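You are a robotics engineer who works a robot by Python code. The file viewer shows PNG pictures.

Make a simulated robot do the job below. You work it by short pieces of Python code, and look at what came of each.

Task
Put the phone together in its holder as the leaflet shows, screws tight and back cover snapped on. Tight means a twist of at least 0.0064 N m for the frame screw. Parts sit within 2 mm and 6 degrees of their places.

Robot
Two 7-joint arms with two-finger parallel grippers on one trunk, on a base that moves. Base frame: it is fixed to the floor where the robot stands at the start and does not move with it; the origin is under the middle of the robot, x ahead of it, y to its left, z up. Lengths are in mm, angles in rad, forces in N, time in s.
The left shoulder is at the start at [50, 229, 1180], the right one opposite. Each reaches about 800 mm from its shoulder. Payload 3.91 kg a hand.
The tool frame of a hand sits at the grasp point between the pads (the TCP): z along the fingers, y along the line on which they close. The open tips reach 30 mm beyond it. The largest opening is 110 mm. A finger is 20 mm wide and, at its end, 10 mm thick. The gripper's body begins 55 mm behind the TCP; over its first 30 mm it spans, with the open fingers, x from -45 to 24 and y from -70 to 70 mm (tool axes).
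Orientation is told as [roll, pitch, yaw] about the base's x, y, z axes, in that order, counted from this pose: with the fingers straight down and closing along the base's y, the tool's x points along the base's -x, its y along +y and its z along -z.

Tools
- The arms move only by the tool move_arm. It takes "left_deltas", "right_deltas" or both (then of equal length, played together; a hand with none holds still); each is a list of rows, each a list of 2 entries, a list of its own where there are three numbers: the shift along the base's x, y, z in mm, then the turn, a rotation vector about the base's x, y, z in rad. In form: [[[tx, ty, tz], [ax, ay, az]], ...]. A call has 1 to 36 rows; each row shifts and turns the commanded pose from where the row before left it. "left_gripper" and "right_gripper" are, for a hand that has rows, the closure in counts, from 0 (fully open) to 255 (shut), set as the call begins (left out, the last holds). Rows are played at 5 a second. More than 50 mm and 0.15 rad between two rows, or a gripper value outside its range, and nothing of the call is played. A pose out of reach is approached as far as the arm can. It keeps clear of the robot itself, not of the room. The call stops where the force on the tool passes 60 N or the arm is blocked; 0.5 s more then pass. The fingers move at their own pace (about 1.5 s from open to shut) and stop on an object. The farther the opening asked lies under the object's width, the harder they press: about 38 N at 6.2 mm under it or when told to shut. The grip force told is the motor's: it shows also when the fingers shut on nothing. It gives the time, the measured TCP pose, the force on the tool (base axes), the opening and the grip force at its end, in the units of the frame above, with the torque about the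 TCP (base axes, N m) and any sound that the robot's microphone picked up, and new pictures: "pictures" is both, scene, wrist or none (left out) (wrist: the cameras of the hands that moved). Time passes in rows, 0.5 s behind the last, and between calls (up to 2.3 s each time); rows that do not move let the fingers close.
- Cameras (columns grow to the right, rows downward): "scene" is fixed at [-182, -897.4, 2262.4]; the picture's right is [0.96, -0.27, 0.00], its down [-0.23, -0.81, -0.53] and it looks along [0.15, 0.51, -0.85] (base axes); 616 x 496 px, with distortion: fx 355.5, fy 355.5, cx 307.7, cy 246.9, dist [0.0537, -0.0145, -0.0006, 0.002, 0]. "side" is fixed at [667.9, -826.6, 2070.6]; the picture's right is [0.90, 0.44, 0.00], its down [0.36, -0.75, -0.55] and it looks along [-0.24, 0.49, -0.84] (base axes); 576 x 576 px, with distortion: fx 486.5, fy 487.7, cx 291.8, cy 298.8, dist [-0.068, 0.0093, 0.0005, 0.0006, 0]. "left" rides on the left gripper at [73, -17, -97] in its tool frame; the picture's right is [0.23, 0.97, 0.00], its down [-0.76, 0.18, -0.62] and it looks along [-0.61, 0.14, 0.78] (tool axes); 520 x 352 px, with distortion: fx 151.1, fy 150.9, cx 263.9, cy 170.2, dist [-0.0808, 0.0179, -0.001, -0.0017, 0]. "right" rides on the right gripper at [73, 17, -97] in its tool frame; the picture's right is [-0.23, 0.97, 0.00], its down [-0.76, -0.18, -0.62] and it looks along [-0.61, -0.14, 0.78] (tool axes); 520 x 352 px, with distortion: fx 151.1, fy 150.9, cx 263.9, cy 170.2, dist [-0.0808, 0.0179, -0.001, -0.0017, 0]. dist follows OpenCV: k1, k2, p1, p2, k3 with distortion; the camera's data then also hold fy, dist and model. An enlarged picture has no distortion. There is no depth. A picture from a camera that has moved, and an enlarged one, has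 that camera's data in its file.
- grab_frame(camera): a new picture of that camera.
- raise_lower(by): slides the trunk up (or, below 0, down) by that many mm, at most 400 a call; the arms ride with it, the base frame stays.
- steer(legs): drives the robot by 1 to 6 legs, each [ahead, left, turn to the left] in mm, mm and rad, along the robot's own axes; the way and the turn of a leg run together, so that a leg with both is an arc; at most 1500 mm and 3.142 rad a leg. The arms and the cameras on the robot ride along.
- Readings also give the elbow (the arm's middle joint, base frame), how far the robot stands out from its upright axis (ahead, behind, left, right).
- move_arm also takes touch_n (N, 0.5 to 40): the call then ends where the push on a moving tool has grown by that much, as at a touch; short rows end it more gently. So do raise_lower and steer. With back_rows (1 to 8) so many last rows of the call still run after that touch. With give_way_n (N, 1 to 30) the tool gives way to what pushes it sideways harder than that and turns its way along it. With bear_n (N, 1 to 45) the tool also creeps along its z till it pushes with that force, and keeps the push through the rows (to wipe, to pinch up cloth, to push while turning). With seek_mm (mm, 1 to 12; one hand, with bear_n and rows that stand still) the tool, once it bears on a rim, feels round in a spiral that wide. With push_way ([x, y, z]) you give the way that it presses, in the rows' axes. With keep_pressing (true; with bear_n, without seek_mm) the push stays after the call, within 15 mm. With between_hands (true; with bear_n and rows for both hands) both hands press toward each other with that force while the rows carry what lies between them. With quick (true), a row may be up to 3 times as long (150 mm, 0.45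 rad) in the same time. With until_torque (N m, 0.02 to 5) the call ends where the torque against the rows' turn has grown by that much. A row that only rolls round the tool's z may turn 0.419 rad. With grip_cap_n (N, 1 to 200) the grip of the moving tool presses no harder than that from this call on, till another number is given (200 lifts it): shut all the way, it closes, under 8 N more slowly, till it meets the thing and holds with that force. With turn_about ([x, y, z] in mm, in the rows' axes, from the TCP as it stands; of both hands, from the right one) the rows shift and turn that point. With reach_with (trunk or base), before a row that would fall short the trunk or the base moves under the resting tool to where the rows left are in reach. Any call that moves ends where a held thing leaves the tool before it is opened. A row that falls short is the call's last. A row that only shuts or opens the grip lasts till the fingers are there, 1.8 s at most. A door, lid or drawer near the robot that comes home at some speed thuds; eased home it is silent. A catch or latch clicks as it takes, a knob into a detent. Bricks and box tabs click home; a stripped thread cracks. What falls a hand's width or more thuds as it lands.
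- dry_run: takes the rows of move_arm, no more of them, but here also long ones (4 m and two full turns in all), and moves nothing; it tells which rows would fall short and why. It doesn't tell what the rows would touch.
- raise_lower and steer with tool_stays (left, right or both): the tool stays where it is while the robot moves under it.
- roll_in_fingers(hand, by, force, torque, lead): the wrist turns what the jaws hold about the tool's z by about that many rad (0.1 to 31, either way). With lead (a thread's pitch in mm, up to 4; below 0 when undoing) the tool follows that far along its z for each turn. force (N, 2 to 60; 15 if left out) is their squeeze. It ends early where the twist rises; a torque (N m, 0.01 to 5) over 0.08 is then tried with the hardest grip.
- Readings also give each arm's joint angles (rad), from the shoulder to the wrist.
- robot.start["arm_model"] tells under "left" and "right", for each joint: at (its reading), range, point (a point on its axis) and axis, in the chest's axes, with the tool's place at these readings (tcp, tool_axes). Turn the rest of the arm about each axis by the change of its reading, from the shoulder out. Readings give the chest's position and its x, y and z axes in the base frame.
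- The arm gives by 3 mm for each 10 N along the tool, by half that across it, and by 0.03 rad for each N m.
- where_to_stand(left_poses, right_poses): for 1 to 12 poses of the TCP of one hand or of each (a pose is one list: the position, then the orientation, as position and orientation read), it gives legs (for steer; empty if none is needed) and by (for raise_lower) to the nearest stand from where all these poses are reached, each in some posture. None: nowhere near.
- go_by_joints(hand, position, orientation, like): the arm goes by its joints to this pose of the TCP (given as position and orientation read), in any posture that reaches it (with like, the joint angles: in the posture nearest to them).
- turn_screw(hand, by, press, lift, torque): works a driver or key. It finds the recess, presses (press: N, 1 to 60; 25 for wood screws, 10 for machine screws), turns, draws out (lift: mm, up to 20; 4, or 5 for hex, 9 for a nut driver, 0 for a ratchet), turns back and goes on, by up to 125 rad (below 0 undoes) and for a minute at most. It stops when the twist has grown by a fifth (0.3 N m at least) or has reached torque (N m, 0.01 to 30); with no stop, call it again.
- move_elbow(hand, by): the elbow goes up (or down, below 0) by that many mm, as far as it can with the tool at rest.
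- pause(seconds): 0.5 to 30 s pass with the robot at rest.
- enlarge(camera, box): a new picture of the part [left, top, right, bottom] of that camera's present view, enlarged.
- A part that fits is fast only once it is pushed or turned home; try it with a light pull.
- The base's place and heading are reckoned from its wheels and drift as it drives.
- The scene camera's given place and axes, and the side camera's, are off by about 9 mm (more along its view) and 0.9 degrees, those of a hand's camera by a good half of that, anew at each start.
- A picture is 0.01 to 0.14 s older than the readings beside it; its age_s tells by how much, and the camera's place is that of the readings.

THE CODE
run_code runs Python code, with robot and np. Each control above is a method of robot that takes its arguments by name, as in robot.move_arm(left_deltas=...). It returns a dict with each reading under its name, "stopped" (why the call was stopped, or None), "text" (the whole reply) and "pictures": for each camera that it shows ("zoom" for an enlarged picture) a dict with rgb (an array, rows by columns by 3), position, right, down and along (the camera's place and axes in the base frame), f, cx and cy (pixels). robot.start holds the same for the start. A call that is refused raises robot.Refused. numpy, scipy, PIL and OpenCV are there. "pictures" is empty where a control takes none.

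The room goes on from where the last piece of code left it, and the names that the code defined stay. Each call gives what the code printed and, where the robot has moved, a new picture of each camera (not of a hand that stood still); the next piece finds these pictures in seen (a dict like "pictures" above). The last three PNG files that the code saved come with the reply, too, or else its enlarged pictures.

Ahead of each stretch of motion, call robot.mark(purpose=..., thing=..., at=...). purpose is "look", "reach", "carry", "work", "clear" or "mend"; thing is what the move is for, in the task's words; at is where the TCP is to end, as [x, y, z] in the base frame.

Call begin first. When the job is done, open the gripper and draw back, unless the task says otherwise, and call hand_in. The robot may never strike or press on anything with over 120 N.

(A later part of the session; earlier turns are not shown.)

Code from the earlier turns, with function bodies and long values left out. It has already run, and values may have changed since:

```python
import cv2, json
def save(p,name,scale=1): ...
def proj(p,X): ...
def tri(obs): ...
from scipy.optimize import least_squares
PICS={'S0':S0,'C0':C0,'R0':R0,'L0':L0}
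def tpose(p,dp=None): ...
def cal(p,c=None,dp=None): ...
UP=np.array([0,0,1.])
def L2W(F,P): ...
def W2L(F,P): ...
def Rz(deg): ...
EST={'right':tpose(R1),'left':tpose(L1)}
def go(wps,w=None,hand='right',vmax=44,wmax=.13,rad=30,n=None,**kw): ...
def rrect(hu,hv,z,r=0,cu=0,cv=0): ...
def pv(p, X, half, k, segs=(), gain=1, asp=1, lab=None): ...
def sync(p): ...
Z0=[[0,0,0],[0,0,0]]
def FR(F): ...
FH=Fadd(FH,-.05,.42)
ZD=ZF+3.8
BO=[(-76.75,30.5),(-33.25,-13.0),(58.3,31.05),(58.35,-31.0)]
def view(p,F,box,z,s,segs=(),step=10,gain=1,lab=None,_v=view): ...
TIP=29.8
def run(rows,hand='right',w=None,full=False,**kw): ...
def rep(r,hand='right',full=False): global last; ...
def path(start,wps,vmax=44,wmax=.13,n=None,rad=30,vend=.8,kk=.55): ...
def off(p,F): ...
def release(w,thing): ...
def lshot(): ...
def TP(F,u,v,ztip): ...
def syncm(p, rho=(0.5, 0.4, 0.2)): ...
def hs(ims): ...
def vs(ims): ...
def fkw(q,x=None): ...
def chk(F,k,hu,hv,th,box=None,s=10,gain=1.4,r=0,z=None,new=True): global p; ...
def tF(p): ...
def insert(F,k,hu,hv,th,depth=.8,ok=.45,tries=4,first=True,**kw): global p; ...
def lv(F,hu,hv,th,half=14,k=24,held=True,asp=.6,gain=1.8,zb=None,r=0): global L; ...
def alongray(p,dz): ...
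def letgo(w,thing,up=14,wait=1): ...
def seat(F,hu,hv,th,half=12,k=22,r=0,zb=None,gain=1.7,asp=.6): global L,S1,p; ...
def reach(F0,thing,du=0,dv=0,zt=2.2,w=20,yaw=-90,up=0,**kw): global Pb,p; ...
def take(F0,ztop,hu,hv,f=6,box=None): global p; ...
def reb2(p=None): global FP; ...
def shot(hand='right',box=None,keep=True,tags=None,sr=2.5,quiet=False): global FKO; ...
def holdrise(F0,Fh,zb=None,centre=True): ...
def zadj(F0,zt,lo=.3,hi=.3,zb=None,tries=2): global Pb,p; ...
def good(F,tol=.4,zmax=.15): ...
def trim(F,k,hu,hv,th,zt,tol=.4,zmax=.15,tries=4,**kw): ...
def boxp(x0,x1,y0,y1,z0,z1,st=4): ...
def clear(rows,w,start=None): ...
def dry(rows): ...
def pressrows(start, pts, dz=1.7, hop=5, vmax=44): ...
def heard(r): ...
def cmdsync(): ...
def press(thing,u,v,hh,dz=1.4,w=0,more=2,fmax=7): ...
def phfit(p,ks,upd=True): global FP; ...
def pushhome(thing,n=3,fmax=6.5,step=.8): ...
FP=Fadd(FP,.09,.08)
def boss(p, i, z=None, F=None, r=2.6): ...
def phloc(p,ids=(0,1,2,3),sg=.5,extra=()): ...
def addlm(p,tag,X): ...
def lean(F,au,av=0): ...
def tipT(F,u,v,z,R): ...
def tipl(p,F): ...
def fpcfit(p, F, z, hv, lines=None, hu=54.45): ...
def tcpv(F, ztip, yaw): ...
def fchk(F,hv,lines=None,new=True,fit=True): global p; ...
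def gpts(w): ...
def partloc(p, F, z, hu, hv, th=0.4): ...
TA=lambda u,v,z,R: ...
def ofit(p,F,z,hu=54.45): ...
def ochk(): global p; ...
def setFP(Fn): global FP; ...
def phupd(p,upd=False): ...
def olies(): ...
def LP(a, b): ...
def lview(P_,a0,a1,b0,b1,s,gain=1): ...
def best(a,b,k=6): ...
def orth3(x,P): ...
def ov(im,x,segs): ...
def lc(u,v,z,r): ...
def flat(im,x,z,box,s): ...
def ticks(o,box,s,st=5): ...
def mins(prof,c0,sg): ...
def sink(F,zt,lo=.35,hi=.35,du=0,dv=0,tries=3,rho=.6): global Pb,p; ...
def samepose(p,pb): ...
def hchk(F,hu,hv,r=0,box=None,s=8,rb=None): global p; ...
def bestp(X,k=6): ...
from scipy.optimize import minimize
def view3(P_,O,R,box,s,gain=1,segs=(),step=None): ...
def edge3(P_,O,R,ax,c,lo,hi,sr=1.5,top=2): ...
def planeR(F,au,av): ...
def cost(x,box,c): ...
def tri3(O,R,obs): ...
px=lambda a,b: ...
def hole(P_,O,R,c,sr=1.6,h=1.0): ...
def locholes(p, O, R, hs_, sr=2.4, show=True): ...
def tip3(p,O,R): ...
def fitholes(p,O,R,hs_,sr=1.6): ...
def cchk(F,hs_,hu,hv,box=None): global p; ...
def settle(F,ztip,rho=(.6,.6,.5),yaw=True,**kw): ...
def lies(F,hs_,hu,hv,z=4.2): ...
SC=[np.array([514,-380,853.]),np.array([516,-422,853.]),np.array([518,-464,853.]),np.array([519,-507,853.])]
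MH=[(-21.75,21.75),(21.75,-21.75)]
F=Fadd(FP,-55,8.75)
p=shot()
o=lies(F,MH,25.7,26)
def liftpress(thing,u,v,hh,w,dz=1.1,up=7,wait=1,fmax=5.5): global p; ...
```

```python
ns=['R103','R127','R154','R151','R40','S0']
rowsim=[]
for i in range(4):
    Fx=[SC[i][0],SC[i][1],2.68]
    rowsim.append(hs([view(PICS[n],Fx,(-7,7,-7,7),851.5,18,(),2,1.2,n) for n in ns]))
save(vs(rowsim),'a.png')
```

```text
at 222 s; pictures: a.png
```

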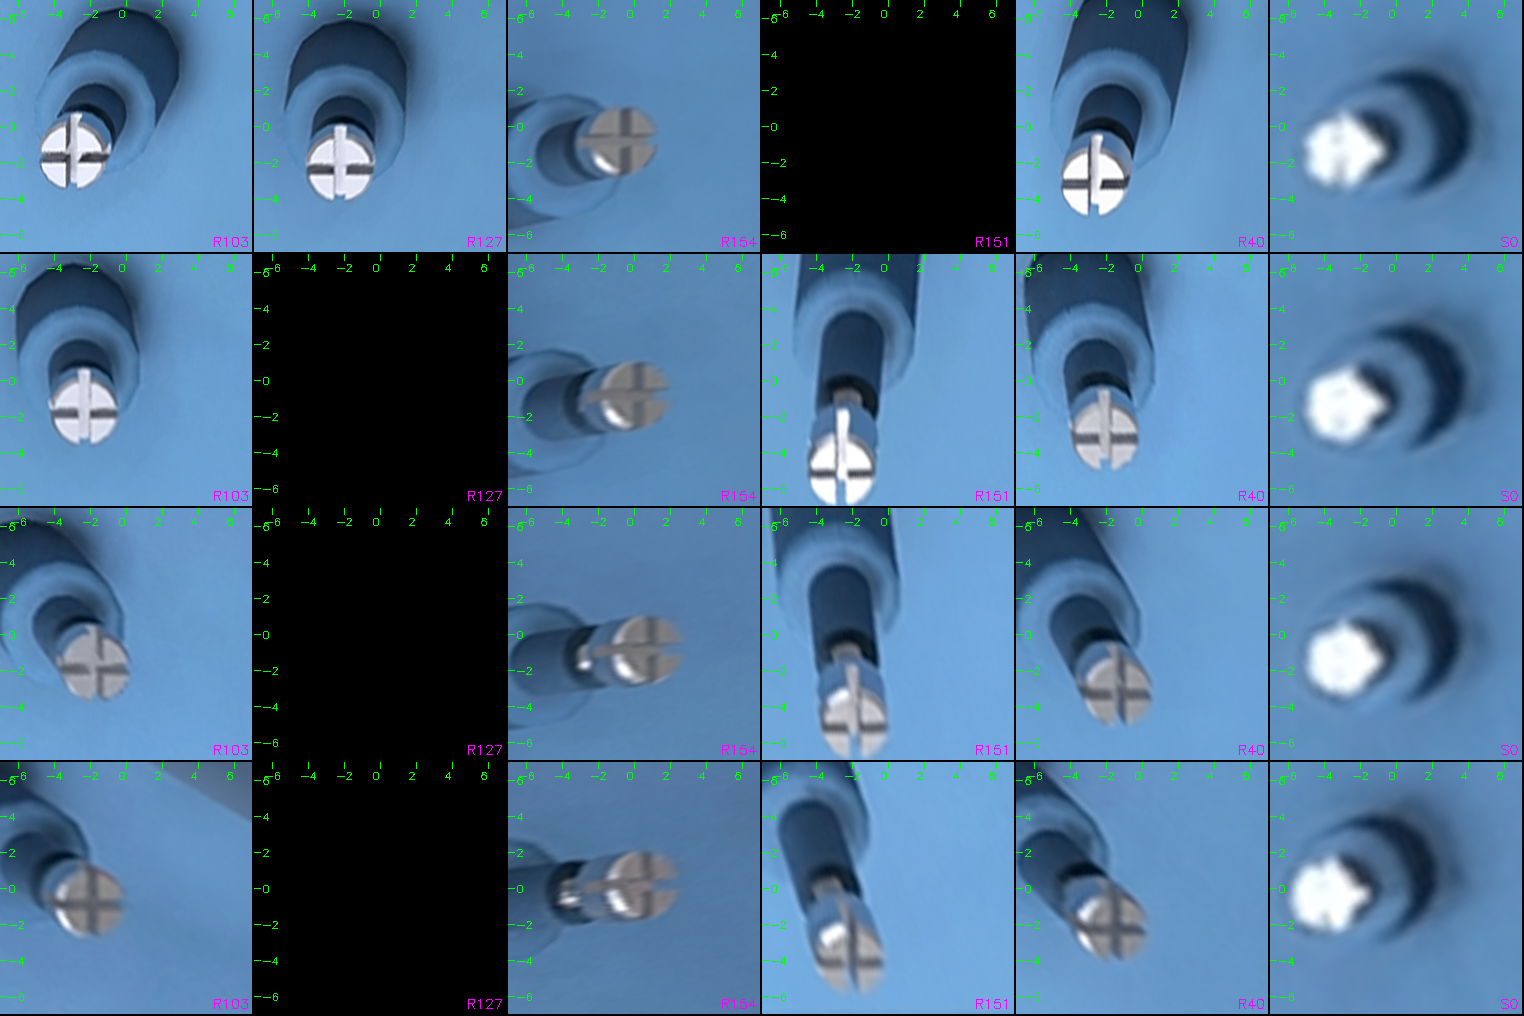

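```python
pk_={0:{'R103':(72,157),'R127':(340-254,168),'R154':(622-508,141),'R40':(1094-1016,183)},1:{'R103':(83,413-254),'R154':(636-508,395-254),'R151':(842-762,474-254),'R40':(1104-1016,437-254)},
2:{'R103':(96,667-508),'R154':(649-508,650-508),'R151':(854-762,725-508),'R40':(1118-1016,692-508)},3:{'R103':(91,903-762),'R154':(644-508,885-762),'R151':(852-762,961-762),'R40':(1114-1016,928-762)}}
SCT=[]
for i in range(4):
    Fx=[SC[i][0],SC[i][1],2.68];SCT.append(tri3(np.array([SC[i][0],SC[i][1],851.5]),FR(Fx),{n:(-7+a/18,7-b/18) for n,(a,b) in pk_[i].items()}))
SCT=np.array(SCT);print(W2L(FH,SCT))
def cyl(X,r,z0,z1): t=np.linspace(0,2*np.pi,33);return [np.c_[X[0]+r*np.cos(t),X[1]+r*np.sin(t),np.full(33,X[2]+z)] for z in(z0,z1)]
L=lshot()
def prof(P_,X,lab):
    sg=cyl(X,1.85,0,-1.5)+[(a,(255,0,255)) for a in cyl(X,1.75,-3,-6)]
    return vs([pv(P_,X-[0,0,4],5,36,(),1.5,1.5,lab),pv(P_,X-[0,0,4],5,36,sg,1.5,1.5)])
save(hs([prof(PICS['R151'],SCT[1],'R151'),prof(PICS['R151'],SCT[3],'R151'),prof(PICS['R154'],SCT[2],'R154'),prof(PICS['R166'],SCT[0],'R166')]),'a.png')
```

```text
tri [ 512.81 -377.82  853.74] [0.48 0.17 0.15 0.21]
tri [ 514.81 -419.68  853.93] [0.45 0.2  0.26 0.11]
tri [ 516.76 -461.63  853.87] [0.45 0.22 0.15 0.14]
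tri [ 518.72 -503.61  853.84] [0.44 0.17 0.2  0.18]
[[144.93 -53.94 853.74]
 [186.84 -53.9  853.93]
 [228.84 -53.91 853.87]
 [270.87 -53.92 853.84]]
at 222 s; pictures: a.png
```

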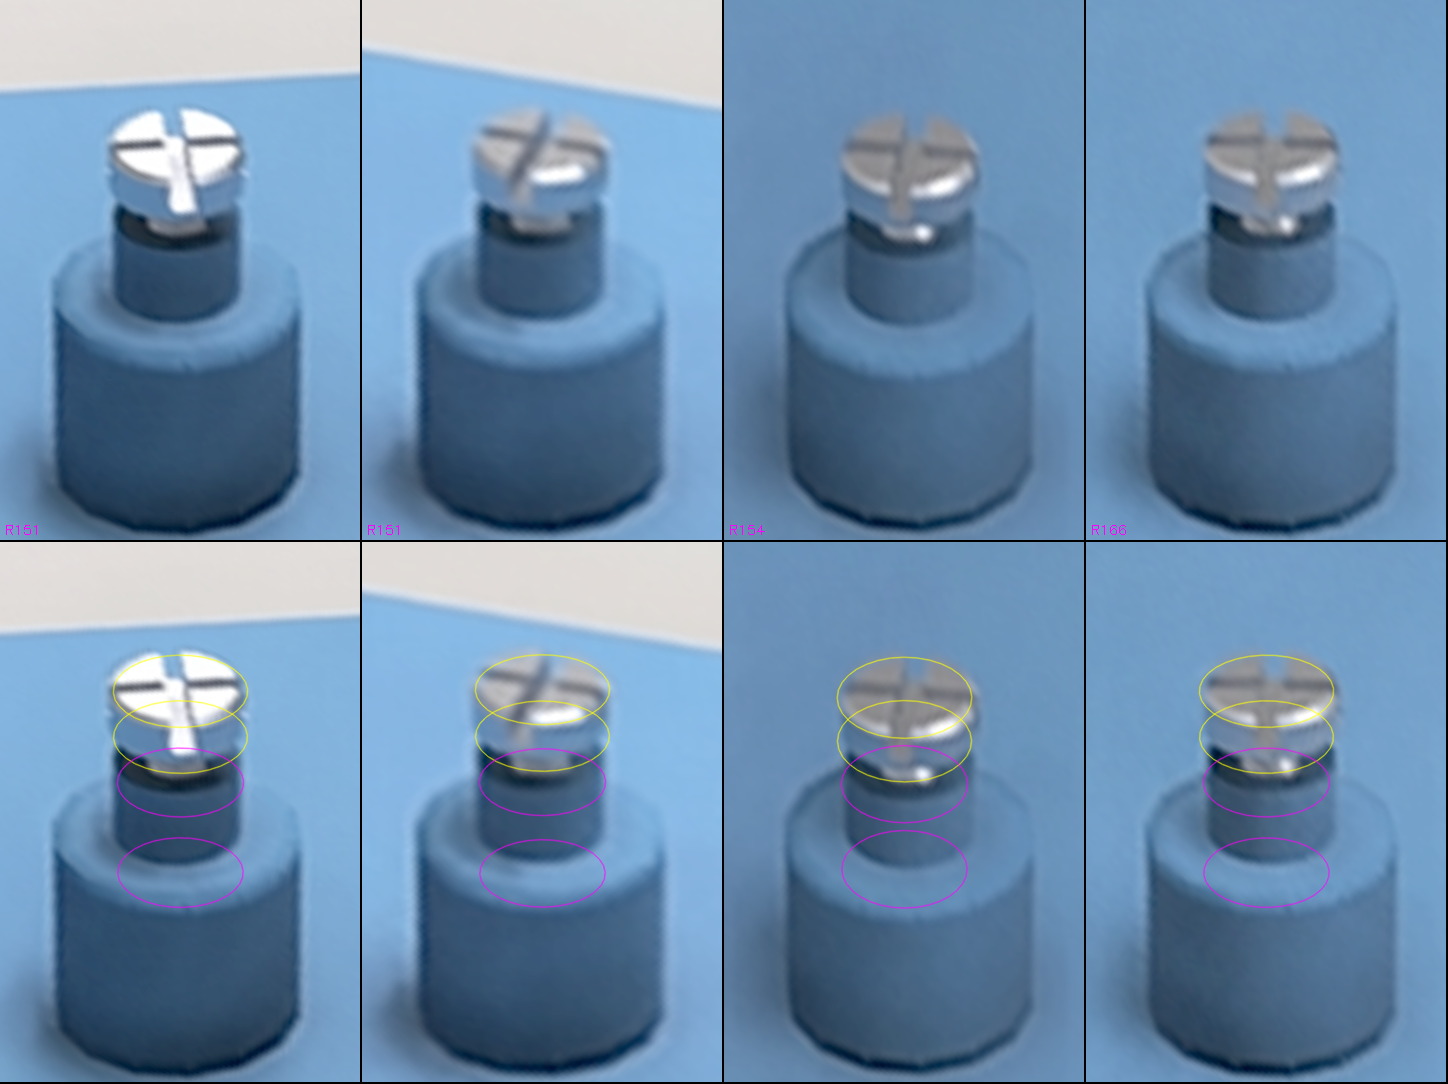

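```python
def head(P_,X,r=1.85,sr=1.0,span=115,skip=None):
    # centre of a screw head from the far part of its outline
    X=np.array(X,float);s=25;R=FR(FH);im=view3(P_,X,R,(-5,5,-5,5),s).astype(np.float32);g=cv2.GaussianBlur(np.log(im+20),(0,0),1.6)
    C=R.T@(cal(P_)['position']-X);t=np.arctan2(-C[1],-C[0])+np.radians(np.linspace(-span,span,47))
    def smp(x,rr): return cv2.remap(g,((5+x[0]+rr*np.cos(t))*s).astype(np.float32)[None],((5-x[1]-rr*np.sin(t))*s).astype(np.float32)[None],cv2.INTER_LINEAR)[0]
    def f(x): d=smp(x,r-.22)-smp(x,r+.22);return -np.mean(np.sqrt(np.maximum(d[:,0]-.6*d[:,2],0)+.003))
    x0=min((f((a,b)),(a,b)) for a in np.arange(-sr,sr+.01,.2) for b in np.arange(-sr,sr+.01,.2))[1]
    x=minimize(f,x0,method='Nelder-Mead',options=dict(initial_simplex=np.vstack([x0,np.array(x0)+np.eye(2)*.1]))).x
    return X+R@[*x,0],-f(x),cv2.circle((255*(im/255)**.8).astype(np.uint8),(int((5+x[0])*s*16),int((5-x[1])*s*16)),int(r*s*16),(255,0,255),1,cv2.LINE_AA,4)
ims=[]
for i in range(4):
    obs=[];row=[]
    for n in('R127','R151','R153','R154','R156','R158','R141','R123','R117','R40','R41','R103','R104'):
        P_=PICS[n];q=cal(P_);u,v=proj(q,SCT[i])[0]
        if not(30<u<P_['rgb'].shape[1]-30 and 30<v<P_['rgb'].shape[0]-30) or (SCT[i]-q['position'])@q['along']<10: continue
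        X,sc,im=head(P_,SCT[i])
        if sc>.25: obs.append((q,*proj(q,X)[0]));row.append(cv2.putText(im[40:210,40:210].copy(),n,(2,12),0,.4,(255,255,0)))
    X,e=tri(obs);print(i,W2L(FH,X)[0],np.round(e,2));SCT[i]=X;ims.append(hs(row))
save(vs(ims),'a.png')
```

```text
0 [144.89 -53.95 853.48] [0.18 0.15 0.18 0.09 0.01 0.29 0.28 0.49 0.53]
1 [186.84 -53.93 853.64] [0.35 0.1  0.18 0.21 0.14 0.05 0.18 0.17 0.52 0.58]
2 [228.82 -53.97 853.69] [0.28 0.11 0.19 0.19 0.07 0.06 0.23 0.19 0.46 0.48]
3 [270.8  -53.96 853.69] [0.27 0.03 0.22 0.19 0.12 0.2  0.2  0.42 0.49]
at 222 s; pictures: a.png
```

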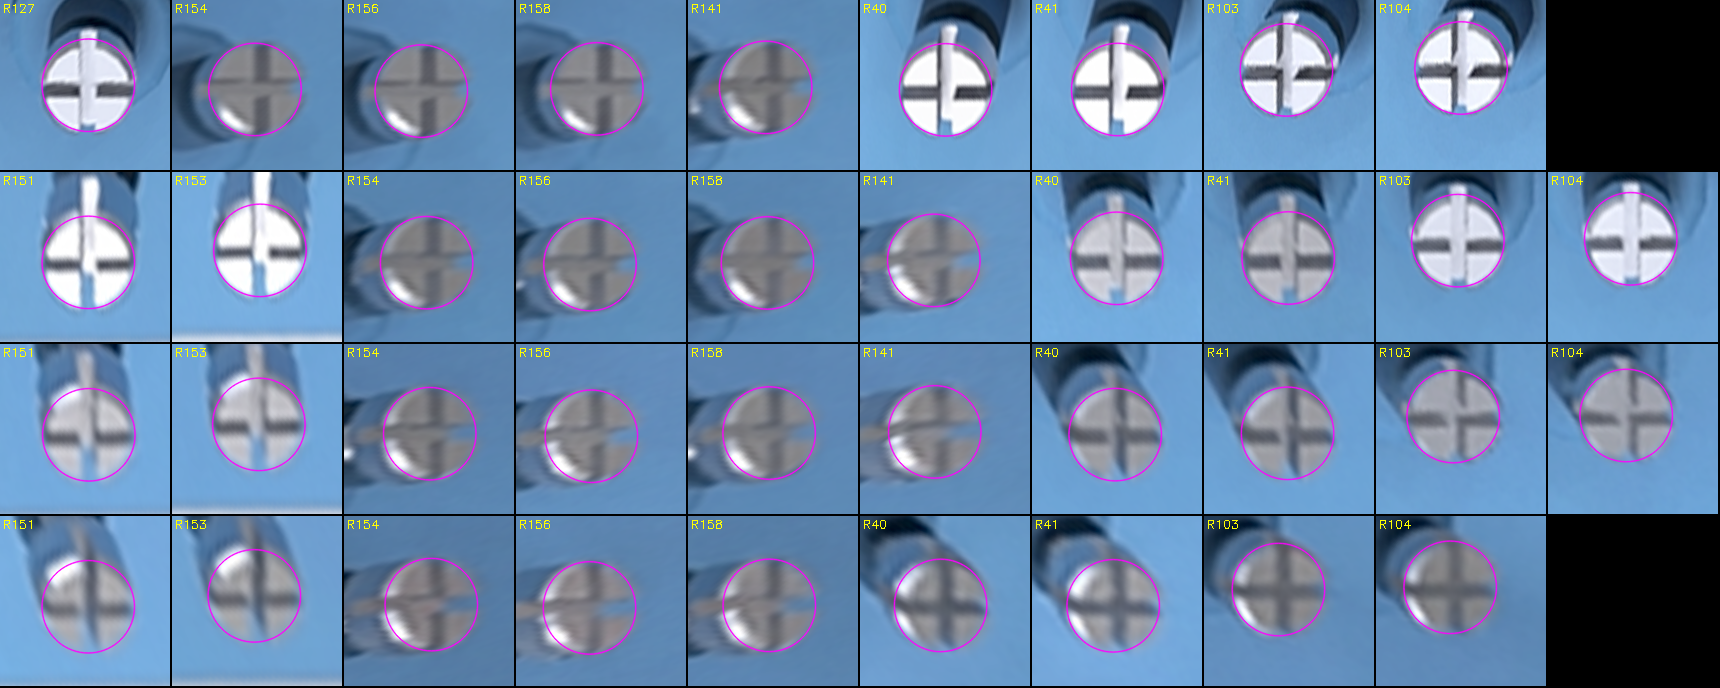

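```python
SCT=L2W(FH,[[144.85+42*i,-53.95,853.65] for i in range(4)]);SLEFT=[0,1,2,3];Ru=Rz(FH[2])
EM=np.array([1.0,1.4,-.4]);syncm(p,(0,0,0));T0=EST['right'][0]
T=SCT[0]+FR(FH)@[0,5.5,-1.35+TIP]
wps=[(T0+[0,0,14],None),([T[0]+3,T[1]+15,T0[2]+12],Ru),(T+[0,0,8],None),(T,None)]
rows=path(EST['right'],wps,rad=14);clear(rows,10);dry(rows+[[(SCT[3]-SCT[0]).tolist(),[0,0,0]]])
robot.mark(purpose='reach',thing='screw',at=T.tolist());run(rows,w=10)
p=shot();Pb=p;print(last['right_joint angles'])
def locscrews(p,ids=None,sr=1.6):
    o=[(i,)+head(p,SCT[i],sr=sr) for i in (SLEFT if ids is None else ids)];o=[a for a in o if a[2]>.25];X=SCT[[a[0] for a in o]];uv=proj(cal(p),[a[1] for a in o]);d0=p['dp'].copy()
    print('heads',[(a[0],(FR(FH).T@(a[1]-SCT[a[0]]))[:2].round(2).tolist(),round(float(a[2]),2)) for a in o])
    f=lambda d:np.r_[((proj(cal(p,None,d),X)-uv)/.5).ravel(),(d-d0)/np.array([.5,.5,.4,.0006,.0006,.001])]
    p['dp']=least_squares(f,d0,x_scale=[1,1,1,.005,.005,.005]).x;print('hand',p['dp'][:3]-d0[:3]);return hs([a[3] for a in o])
ih=locscrews(p);o=tip3(p,SCT[0],FR(FH))
save(vs([ih,pv(p,SCT[0],14,36,(),1.4,.7)]),'a.png')
```

```text
11 rows; clearance {'leaflet': (86.6, 0), 'wall': (242.9, 0), 'driver': (202.9, 10), 'table': (9.3, 10)}
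every row is in reach
t 224.5 pos [519.2, -377.3, 880.8] F [0.8, -0.2, 0.2] M [-0.01, 0.02, -0.04] w 10.5 g 0.1
R168 n 11 med 0.19 TCP [ 518.7  -377.55  881.21] -fk [ 0.39 -0.43 -0.16] vs aim [ 0.41 -0.07 -0.89] e [ 1.41  1.33 -1.29]
[1.257, 1.452, -1.66, 2.302, -1.873, 1.302, -2.292]
heads [(0, [-0.03, 0.12], 0.76), (1, [-0.09, 0.11], 0.72), (2, [-0.09, 0.13], 0.59), (3, [-0.07, 0.19], 0.49)]
hand [-0.15 -0.05  0.05]
tip centre in part [ 0.12  5.72 -2.19] lean [-0.09  0.02] yaw -0.25
at 224 s; pictures: scene, right, side, a.png
```

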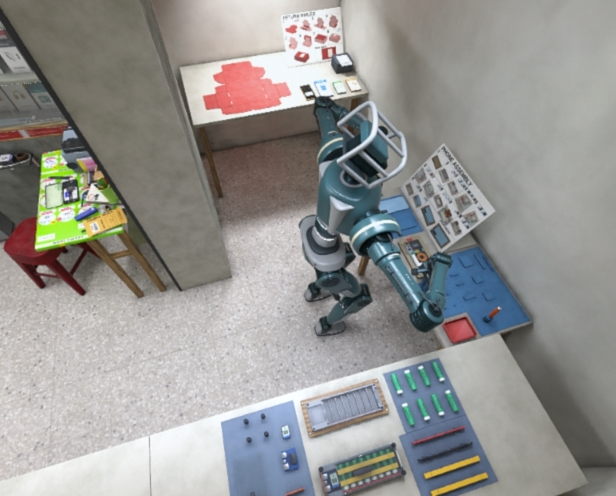

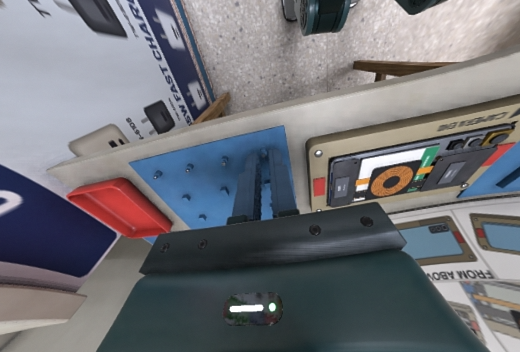

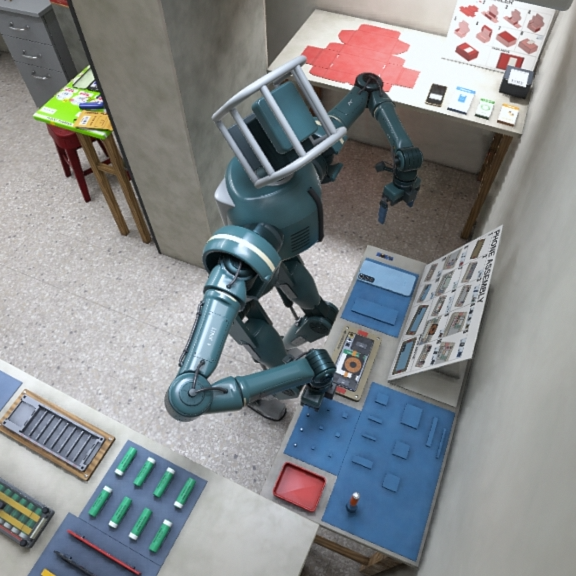

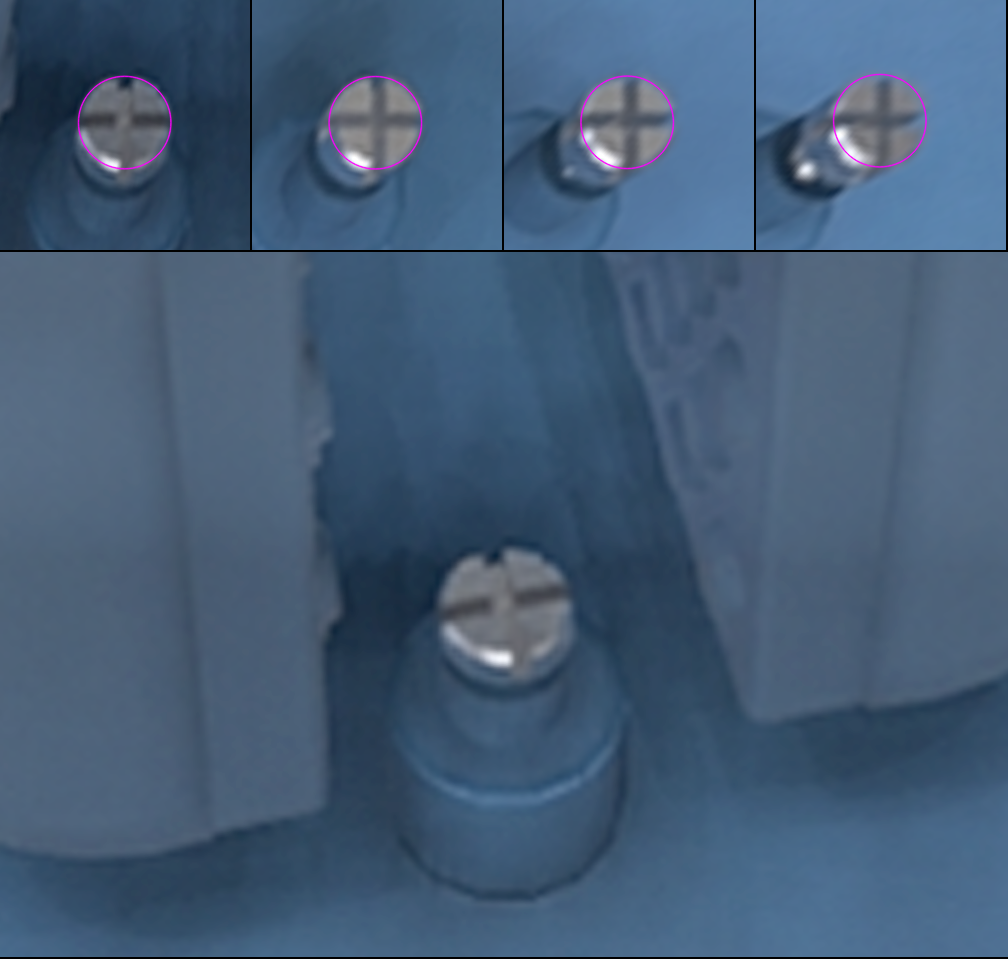

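```python
save(view(p,FH,(120,300,-75,45),850.1,7,(),10,1.4),'b.png')
sync(p);run([[[0,0,.65],[0,0,0]],Z0]);p=shot();Pb=p;ih=locscrews(p);o=tip3(p,SCT[0],FR(FH))
if -1.85<o[2]<-1.0 and abs(o[0])<.9:
    sync(p);run([Z0],w=2.2);p=shot();ih=locscrews(p,[1,2,3]);o=tip3(p,SCT[0],FR(FH));X,sc,im=head(p,SCT[0],span=50);print(FR(FH).T@(X-SCT[0]),sc)
save(vs([ih,pv(p,SCT[0],14,36,(),1.4,.7)]),'a.png')
```

```text
t 225.0 pos [517.3, -378.9, 882.6] F [0.3, 0.3, 0.4] M [-0.02, 0.03, -0.02] w 10.5 g 0.1
R169 n 12 med 0.13 TCP [ 518.06 -377.73  882.22] -fk [ 0.15  0.13 -0.14] vs aim [-0.49 -0.14  0.31] e [ 0.77  1.15 -0.93]
heads [(0, [0.01, -0.25], 0.77), (1, [-0.05, -0.3], 0.72), (2, [-0.02, -0.39], 0.59), (3, [-0.09, -0.42], 0.53)]
hand [0.26 0.03 0.04]
tip centre in part [ 0.21  5.48 -1.18] lean [-0.1   0.03] yaw -0.21
t 226.4 pos [517.3, -378.9, 883.0] F [0.3, -0.16, 0.52] M [-0.02, 0.01, -0.01] w 3.1 g 8.0
R170 n 13 med 0.18 TCP [ 518.12 -377.69  882.66] -fk [ 0.16  0.2  -0.18] vs aim [-0.2   0.02  0.39] e [ 0.84  1.19 -0.49]
heads [(1, [-0.01, -0.31], 0.72), (2, [-0.05, -0.38], 0.59), (3, [-0.1, -0.39], 0.52)]
hand [0.27 0.04 0.08]
tip centre in part [ 0.17  5.53 -0.71] lean [-0.14  0.01] yaw 0.31
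[ 0.23 -0.06  0.  ] 0.50941616
at 226 s; pictures: scene, right, side, b.png, a.png
```

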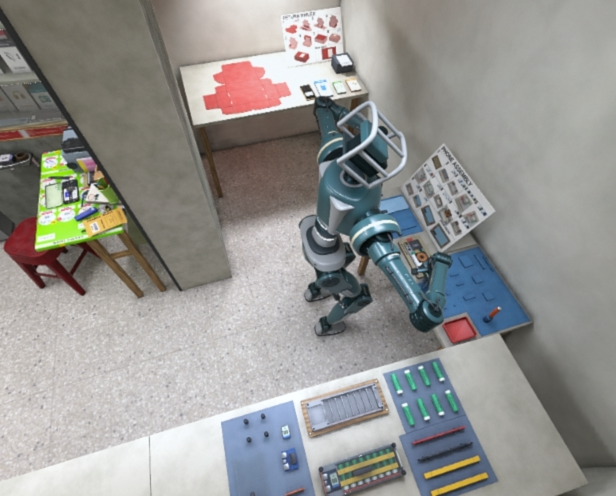

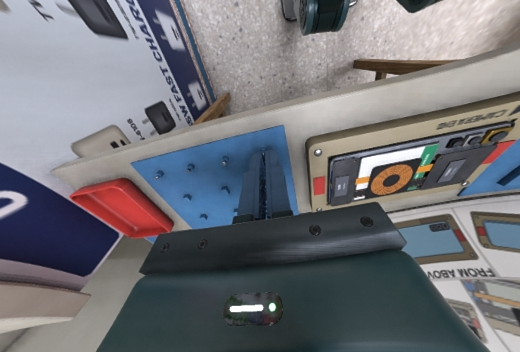

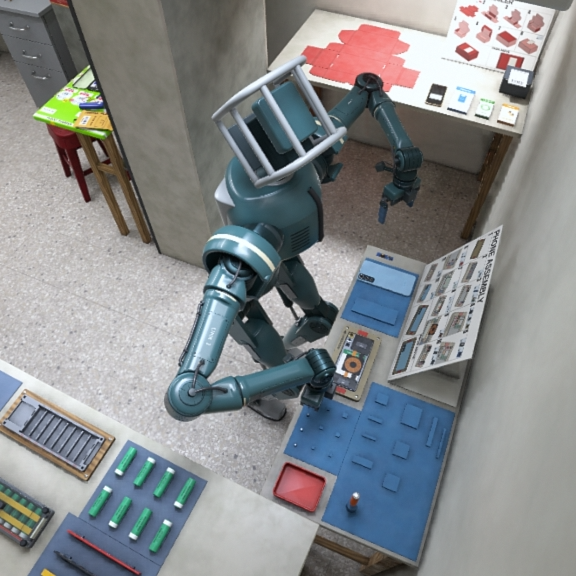

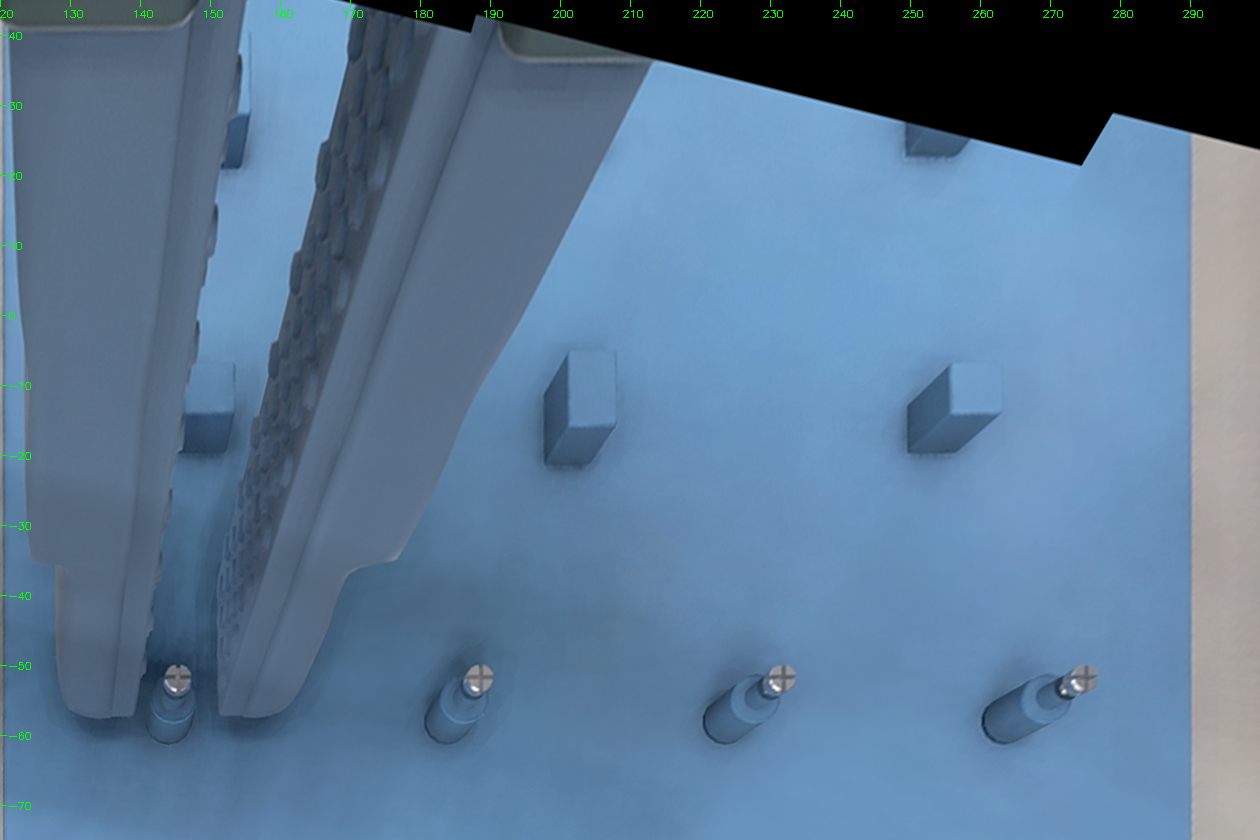

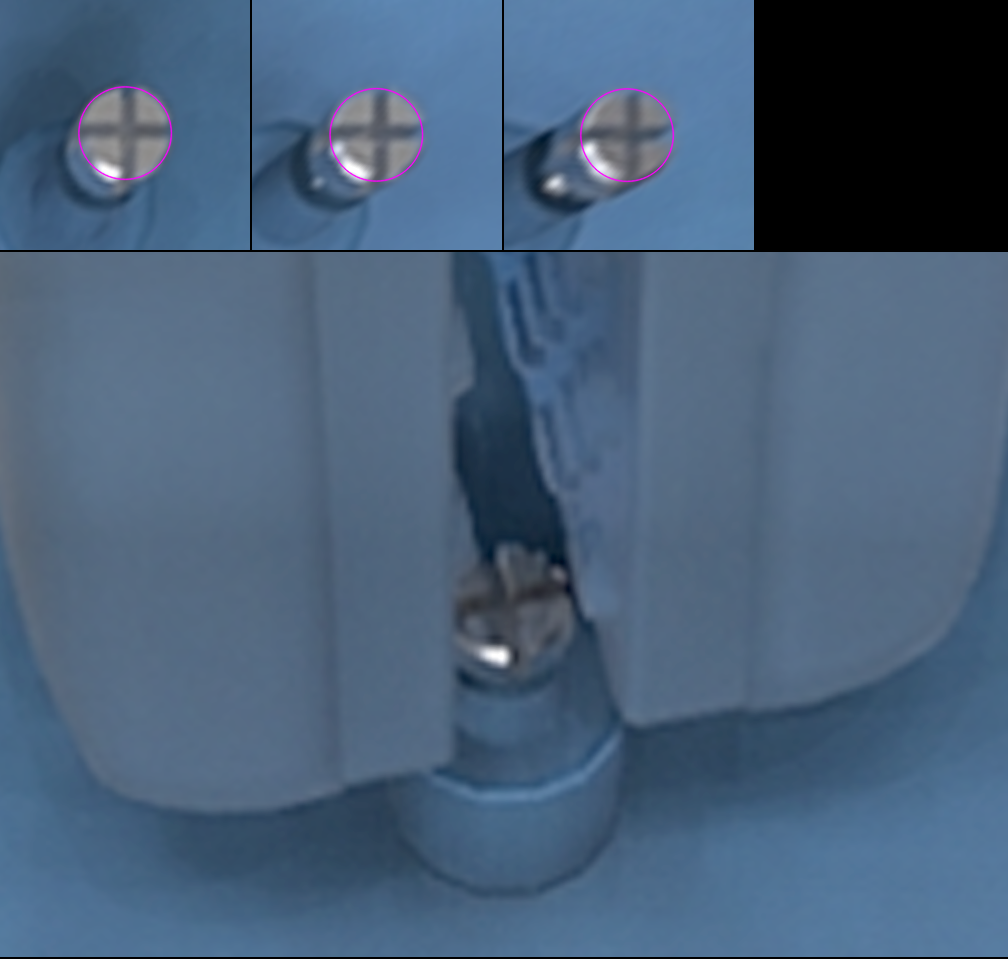

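```python
T_,R_=tpose(p);HS=R_.T@(X-T_);print('head in tool',HS);SLEFT=[1,2,3];sync(p)
robot.mark(purpose='carry',thing='screw',at=L2W(FP,[58.35,-31+5.5,ZD+8+TIP])[0].tolist())
run([[[0,0,2],[0,0,0]],[[0,0,4],[0,0,0]],[[0,0,6],[0,0,0]]]);p=shot();ih=locscrews(p);T_,R_=tpose(p);Xh=T_+R_@HS
def scr(X,R=np.eye(3),L_=3.0):
    t=np.linspace(0,2*np.pi,33);c=lambda r,z:X+(R@np.array([r*np.cos(t),r*np.sin(t),np.full(33,z)])).T
    return [c(1.85,0),(c(1.9,-1.1),(0,255,0)),(c(.8,-1.15-L_),(255,0,255))]
L=lshot()
save(hs([pv(p,Xh-[0,0,2],6,45,(),1.7,1.2),pv(p,Xh-[0,0,2],6,45,scr(Xh),1.7,1.2),pv(L,Xh-[0,0,2],12,22,(),1.7,1.2)]),'a.png')
```

```text
head in tool [ 5.59 -0.09 29.1 ]
t 227.5 pos [517.3, -378.7, 895.0] F [0.6, -0.4, 0.6] M [0.01, -0.02, 0.0] w 3.7 g 8.3
R171 n 21 med 0.21 TCP [ 518.17 -377.67  894.6 ] -fk [ 0.85 -0.21 -0.04] vs aim [-0.22 -0.02 -0.14] e [ 0.89  1.21 -0.55]
heads [(1, [-0.08, -0.07], 0.7), (2, [-0.11, -0.06], 0.6), (3, [-0.12, -0.09], 0.55)]
hand [ 0.04 -0.06  0.05]
at 227 s; pictures: scene, right, side, a.png
```

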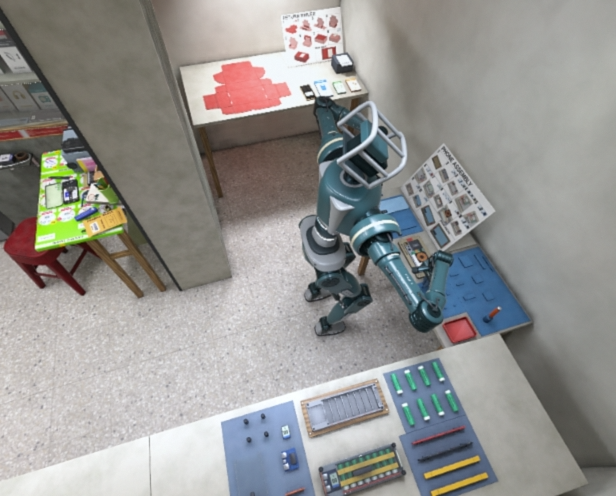

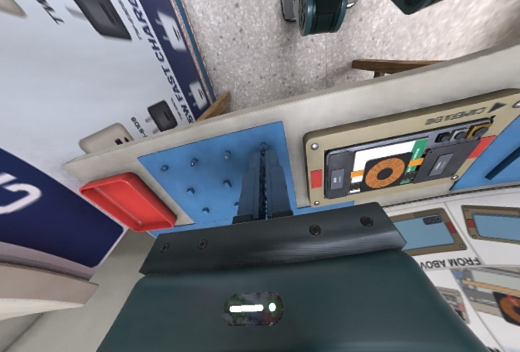

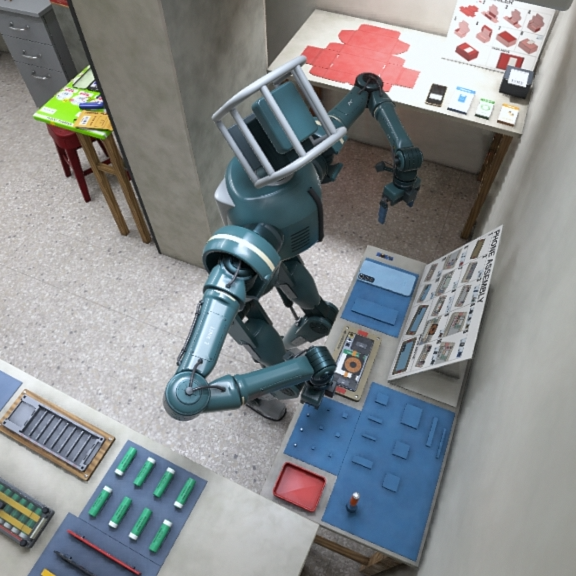

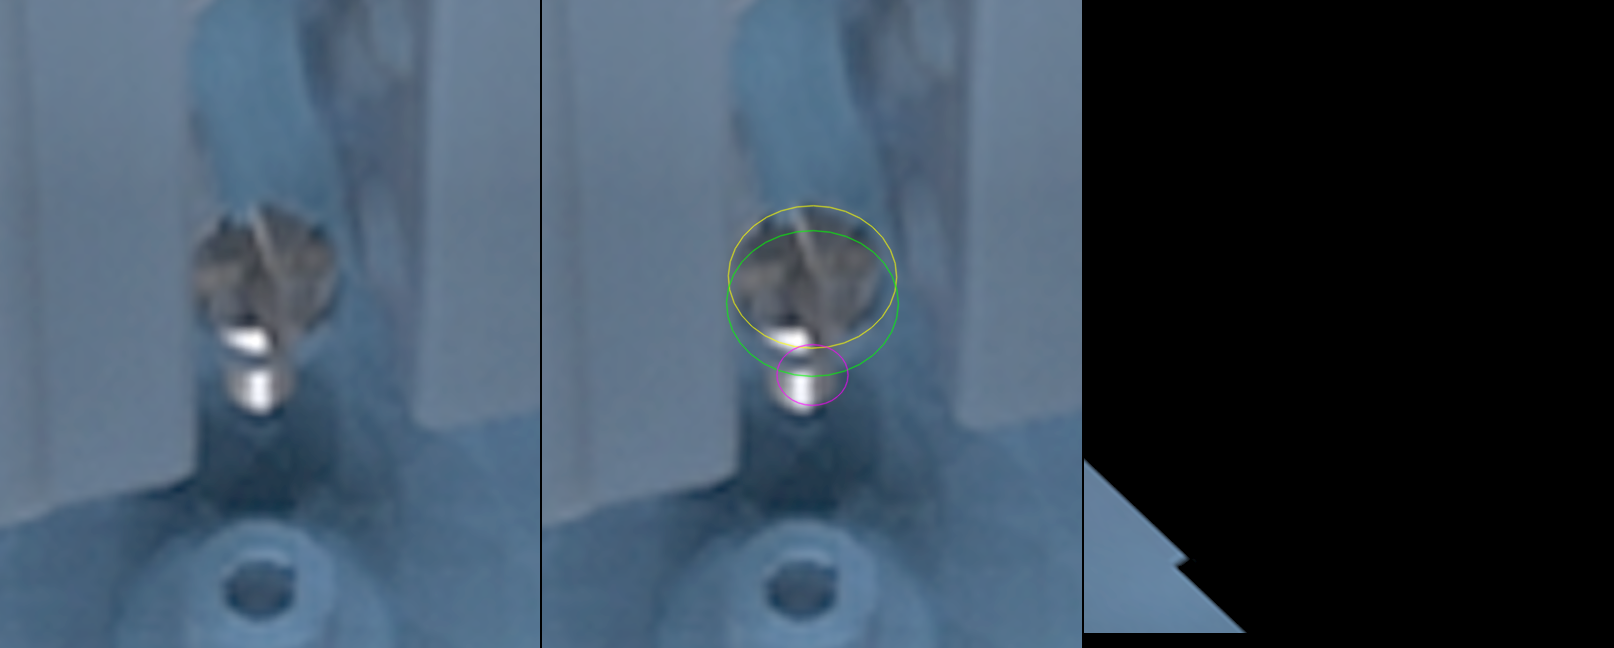

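```python
def tipfit(p,X):
    # centre of the shank's visible end, on the plane of X
    s=30;R=FR(FH);im=view3(p,X,R,(-3,3,-3,3),s);return im
# the tip's centre, from the crop above: 0.25 mm to the left, 0.15 mm lower than the model
q=cal(p);d=(Xh-[0,0,2])-q['position'];d/=np.linalg.norm(d);a_=np.cross(d,UP);a_/=np.linalg.norm(a_)
Xt=Xh+[0,0,-4.4]-.22*a_;ST=R_.T@(Xt-T_);HS=R_.T@(Xh-.15*a_-T_);print(ST,HS)
ZC=ZD+4.25
def HP(i,z=0): return L2W(FP,[*BO[i],ZC+z])[0]
hi=3;EM=np.array([.9,1.25,-.7]);syncm(p,(0,0,0));T0,R0_=EST['right'];T=HP(hi,1.8)-R0_@ST
go([(T0+[0,3,9],None),(T+[-1,-4,7],None),(T,None)],rad=10,vmax=30)
def schk(hi,k=45):
    global p
    p=shot();T_,R_=tpose(p);Xt=T_+R_@ST;o=FR(FP).T@(Xt-HP(hi));print('tip vs hole',o)
    t=np.linspace(0,2*np.pi,33);c=lambda X,r:X+np.c_[r*np.cos(t),r*np.sin(t),0*t]
    sg=[c(T_+R_@HS,1.85),(c(Xt,.78),(255,0,255)),(L2W(FP,rrect(1,1,ZC,0,*BO[hi])),(0,255,255))]
    save(hs([pv(p,HP(hi,1.5),6,k,(),1.7,1.2),pv(p,HP(hi,1.5),6,k,sg,1.7,1.2)]),'a.png');return o
o=schk(hi);print(hole(p,HP(hi),FR(FP),(0,0),.8)[:2],hole(p,HP(2),FR(FP),(0,0),.8)[:2],hole(p,HP(1),FR(FP),(0,0),.8)[:2])
```

```text
[ 5.53  0.12 33.5 ] [ 5.55  0.06 29.1 ]
t 229.6 pos [536.1, -290.9, 897.9] F [-0.4, 0.5, 0.6] M [0.03, 0.06, 0.0] w 3.7 g 8.5
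R173 n 28 med 0.12 TCP [ 536.15 -290.36  897.19] -fk [0.11 0.24 1.08] vs aim [-1.17 -0.14 -0.33] e [-0.27  1.11 -1.03]
tip vs hole [ 0.07 -1.17  1.47]
(array([0.63, 0.14]), np.float32(0.31082594)) (array([0.69, 0.54]), np.float32(0.028776959)) (array([0.02, 0.24]), np.float32(1.1613721))
at 230 s; pictures: scene, right, side, a.png
```

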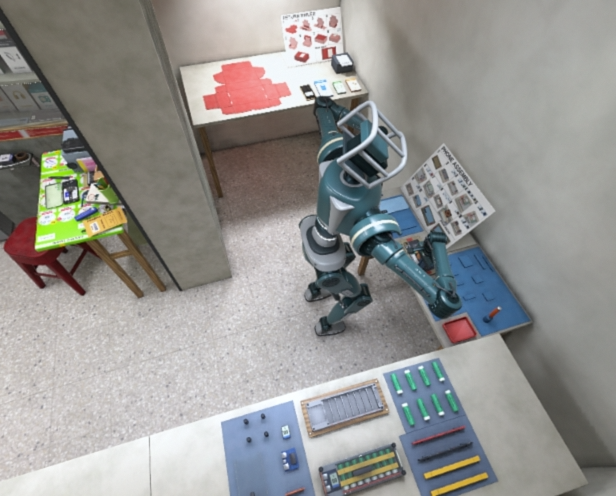

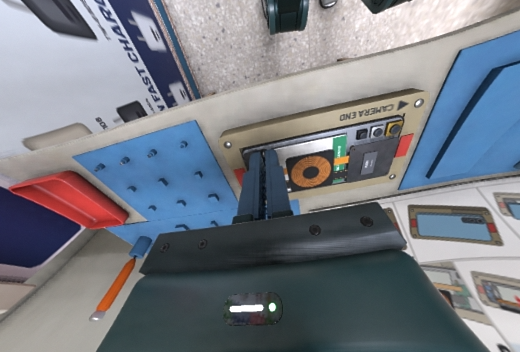

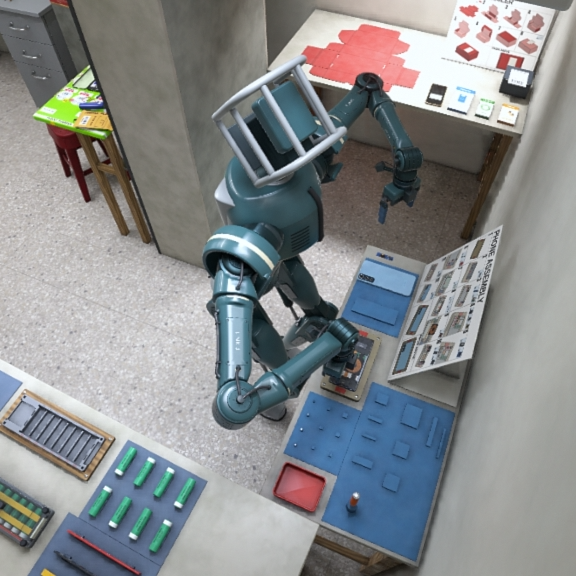

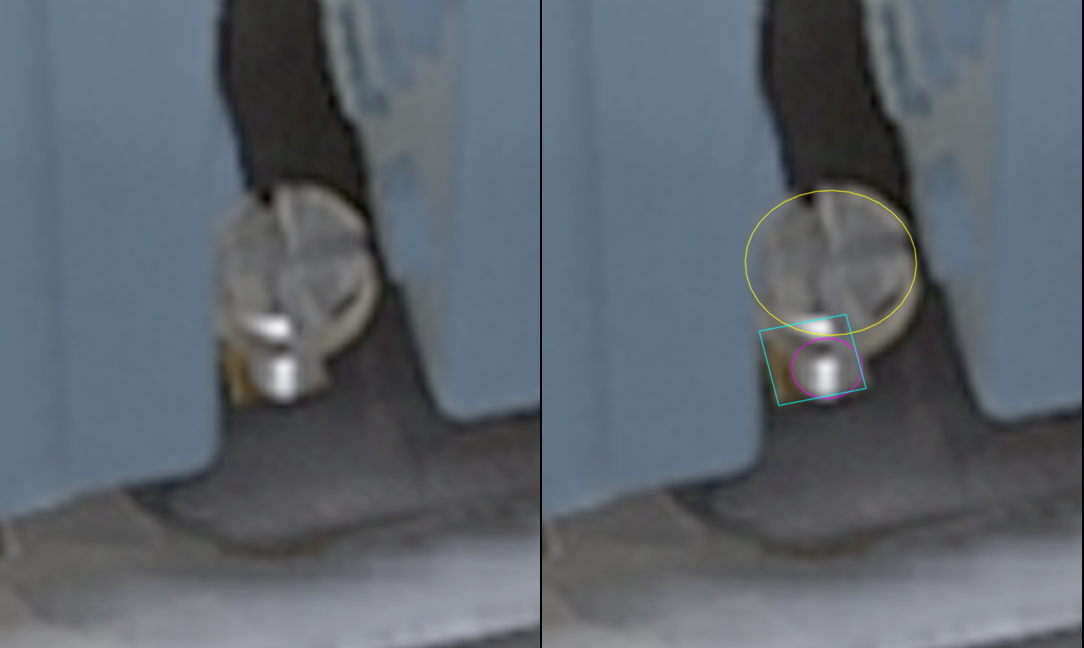

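```python
FKO=tpose(p)[0]-fkw(p['q'])[0];EM=np.array([.6,1.2,-.7])
def sdown(hi,zt,rho=(.65,.65,.6),up=0):
    syncm(p,rho);T0,R0_=EST['right'];d=HP(hi,zt)-(T0+R0_@ST);dz=d[2]-up
    return run([[[d[0],d[1],up],[0,0,0]],[[0,0,.45*dz],[0,0,0]],[[0,0,.35*dz],[0,0,0]],[[0,0,.2*dz],[0,0,0]],Z0,Z0])
sdown(hi,-.5);o=schk(hi)
```

```text
t 230.8 pos [539.0, -291.1, 896.0] F [0.03, -0.43, 1.25] M [0.0, -0.02, 0.0] w 3.3 g 8.9
R174 n 28 med 0.11 TCP [ 538.18 -290.86  896.1 ] -fk [-0.34 -0.13  0.19] vs aim [ 0.87 -0.63  0.88] e [ 0.91  0.52 -0.02]
tip vs hole [0.7  0.86 0.38]
at 231 s; pictures: scene, side, a.png
```

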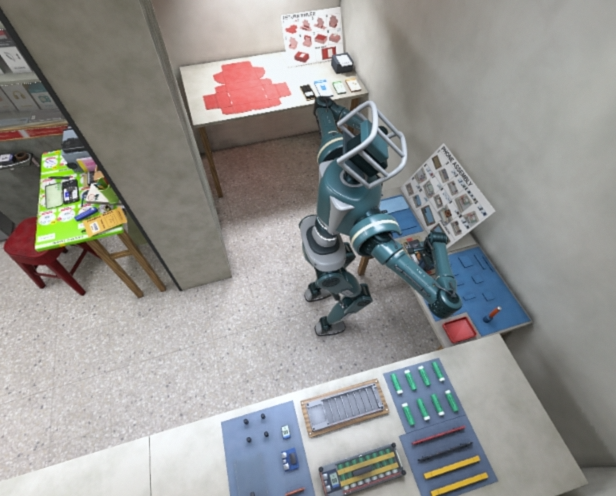

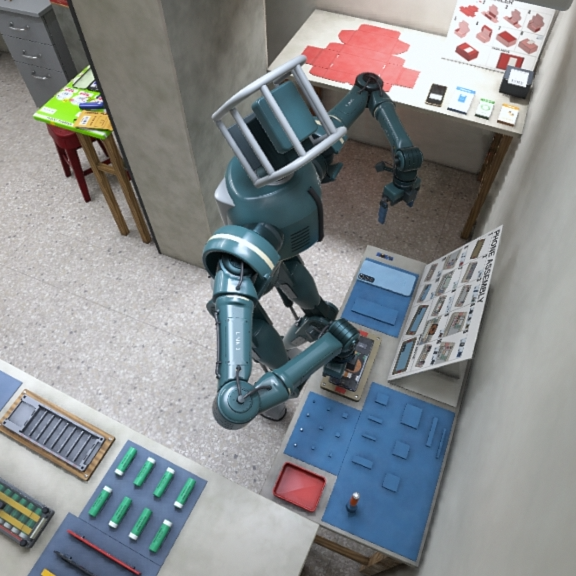

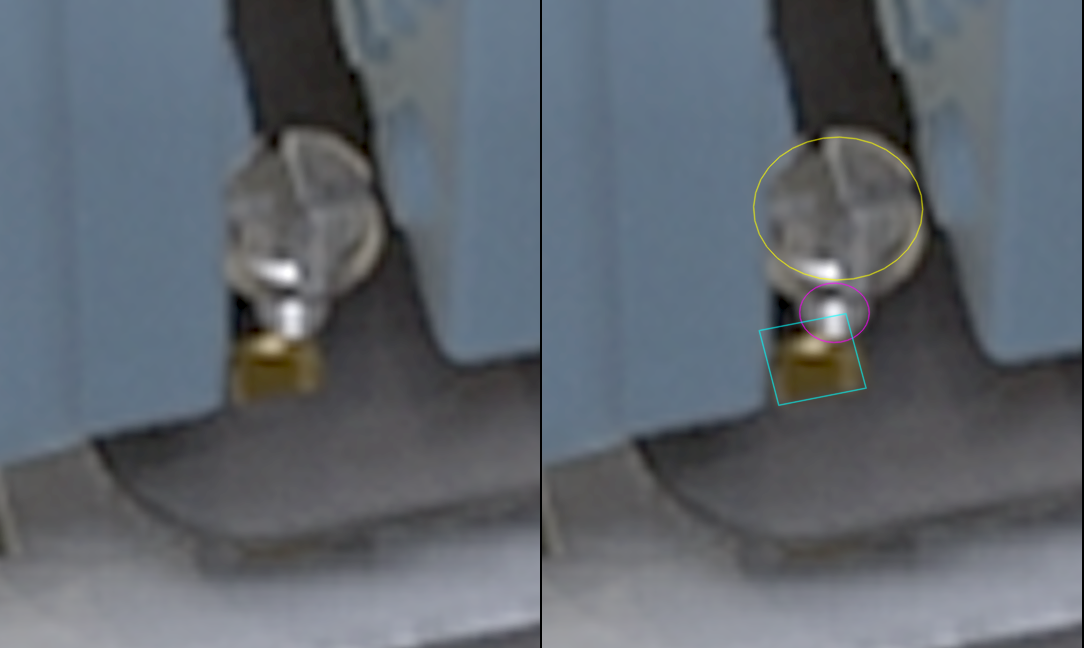

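```python
def tipray(dz):
    global ST
    T_,R_=tpose(p);X=T_+R_@ST;d=X-cal(p)['position'];ST=ST+R_.T@(d/d[2]*dz)
tipray(-.3);print(ST)
def sslide(hi,dz=-.35,up=.1,rho=(.75,.75,1)):
    syncm(p,rho);T0,R0_=EST['right'];d=HP(hi)-(T0+R0_@ST)
    return run([[[d[0]*.5,d[1]*.5,up],[0,0,0]],[[d[0]*.5,d[1]*.5,0],[0,0,0]],[[0,0,dz-up],[0,0,0]],Z0,Z0])
sslide(hi);o=schk(hi)
```

```text
[ 5.35  0.08 33.8 ]
t 231.9 pos [536.8, -289.0, 894.3] F [-0.55, -0.01, 1.23] M [0.02, -0.02, -0.03] w 3.2 g 7.6
R175 n 28 med 0.13 TCP [ 536.94 -289.3   895.16] -fk [ 0.23 -0.39 -0.1 ] vs aim [-0.17  0.87 -0.59] e [ 0.66  1.56 -0.61]
tip vs hole [-0.92 -0.16 -0.86]
at 232 s; pictures: scene, side, a.png
```

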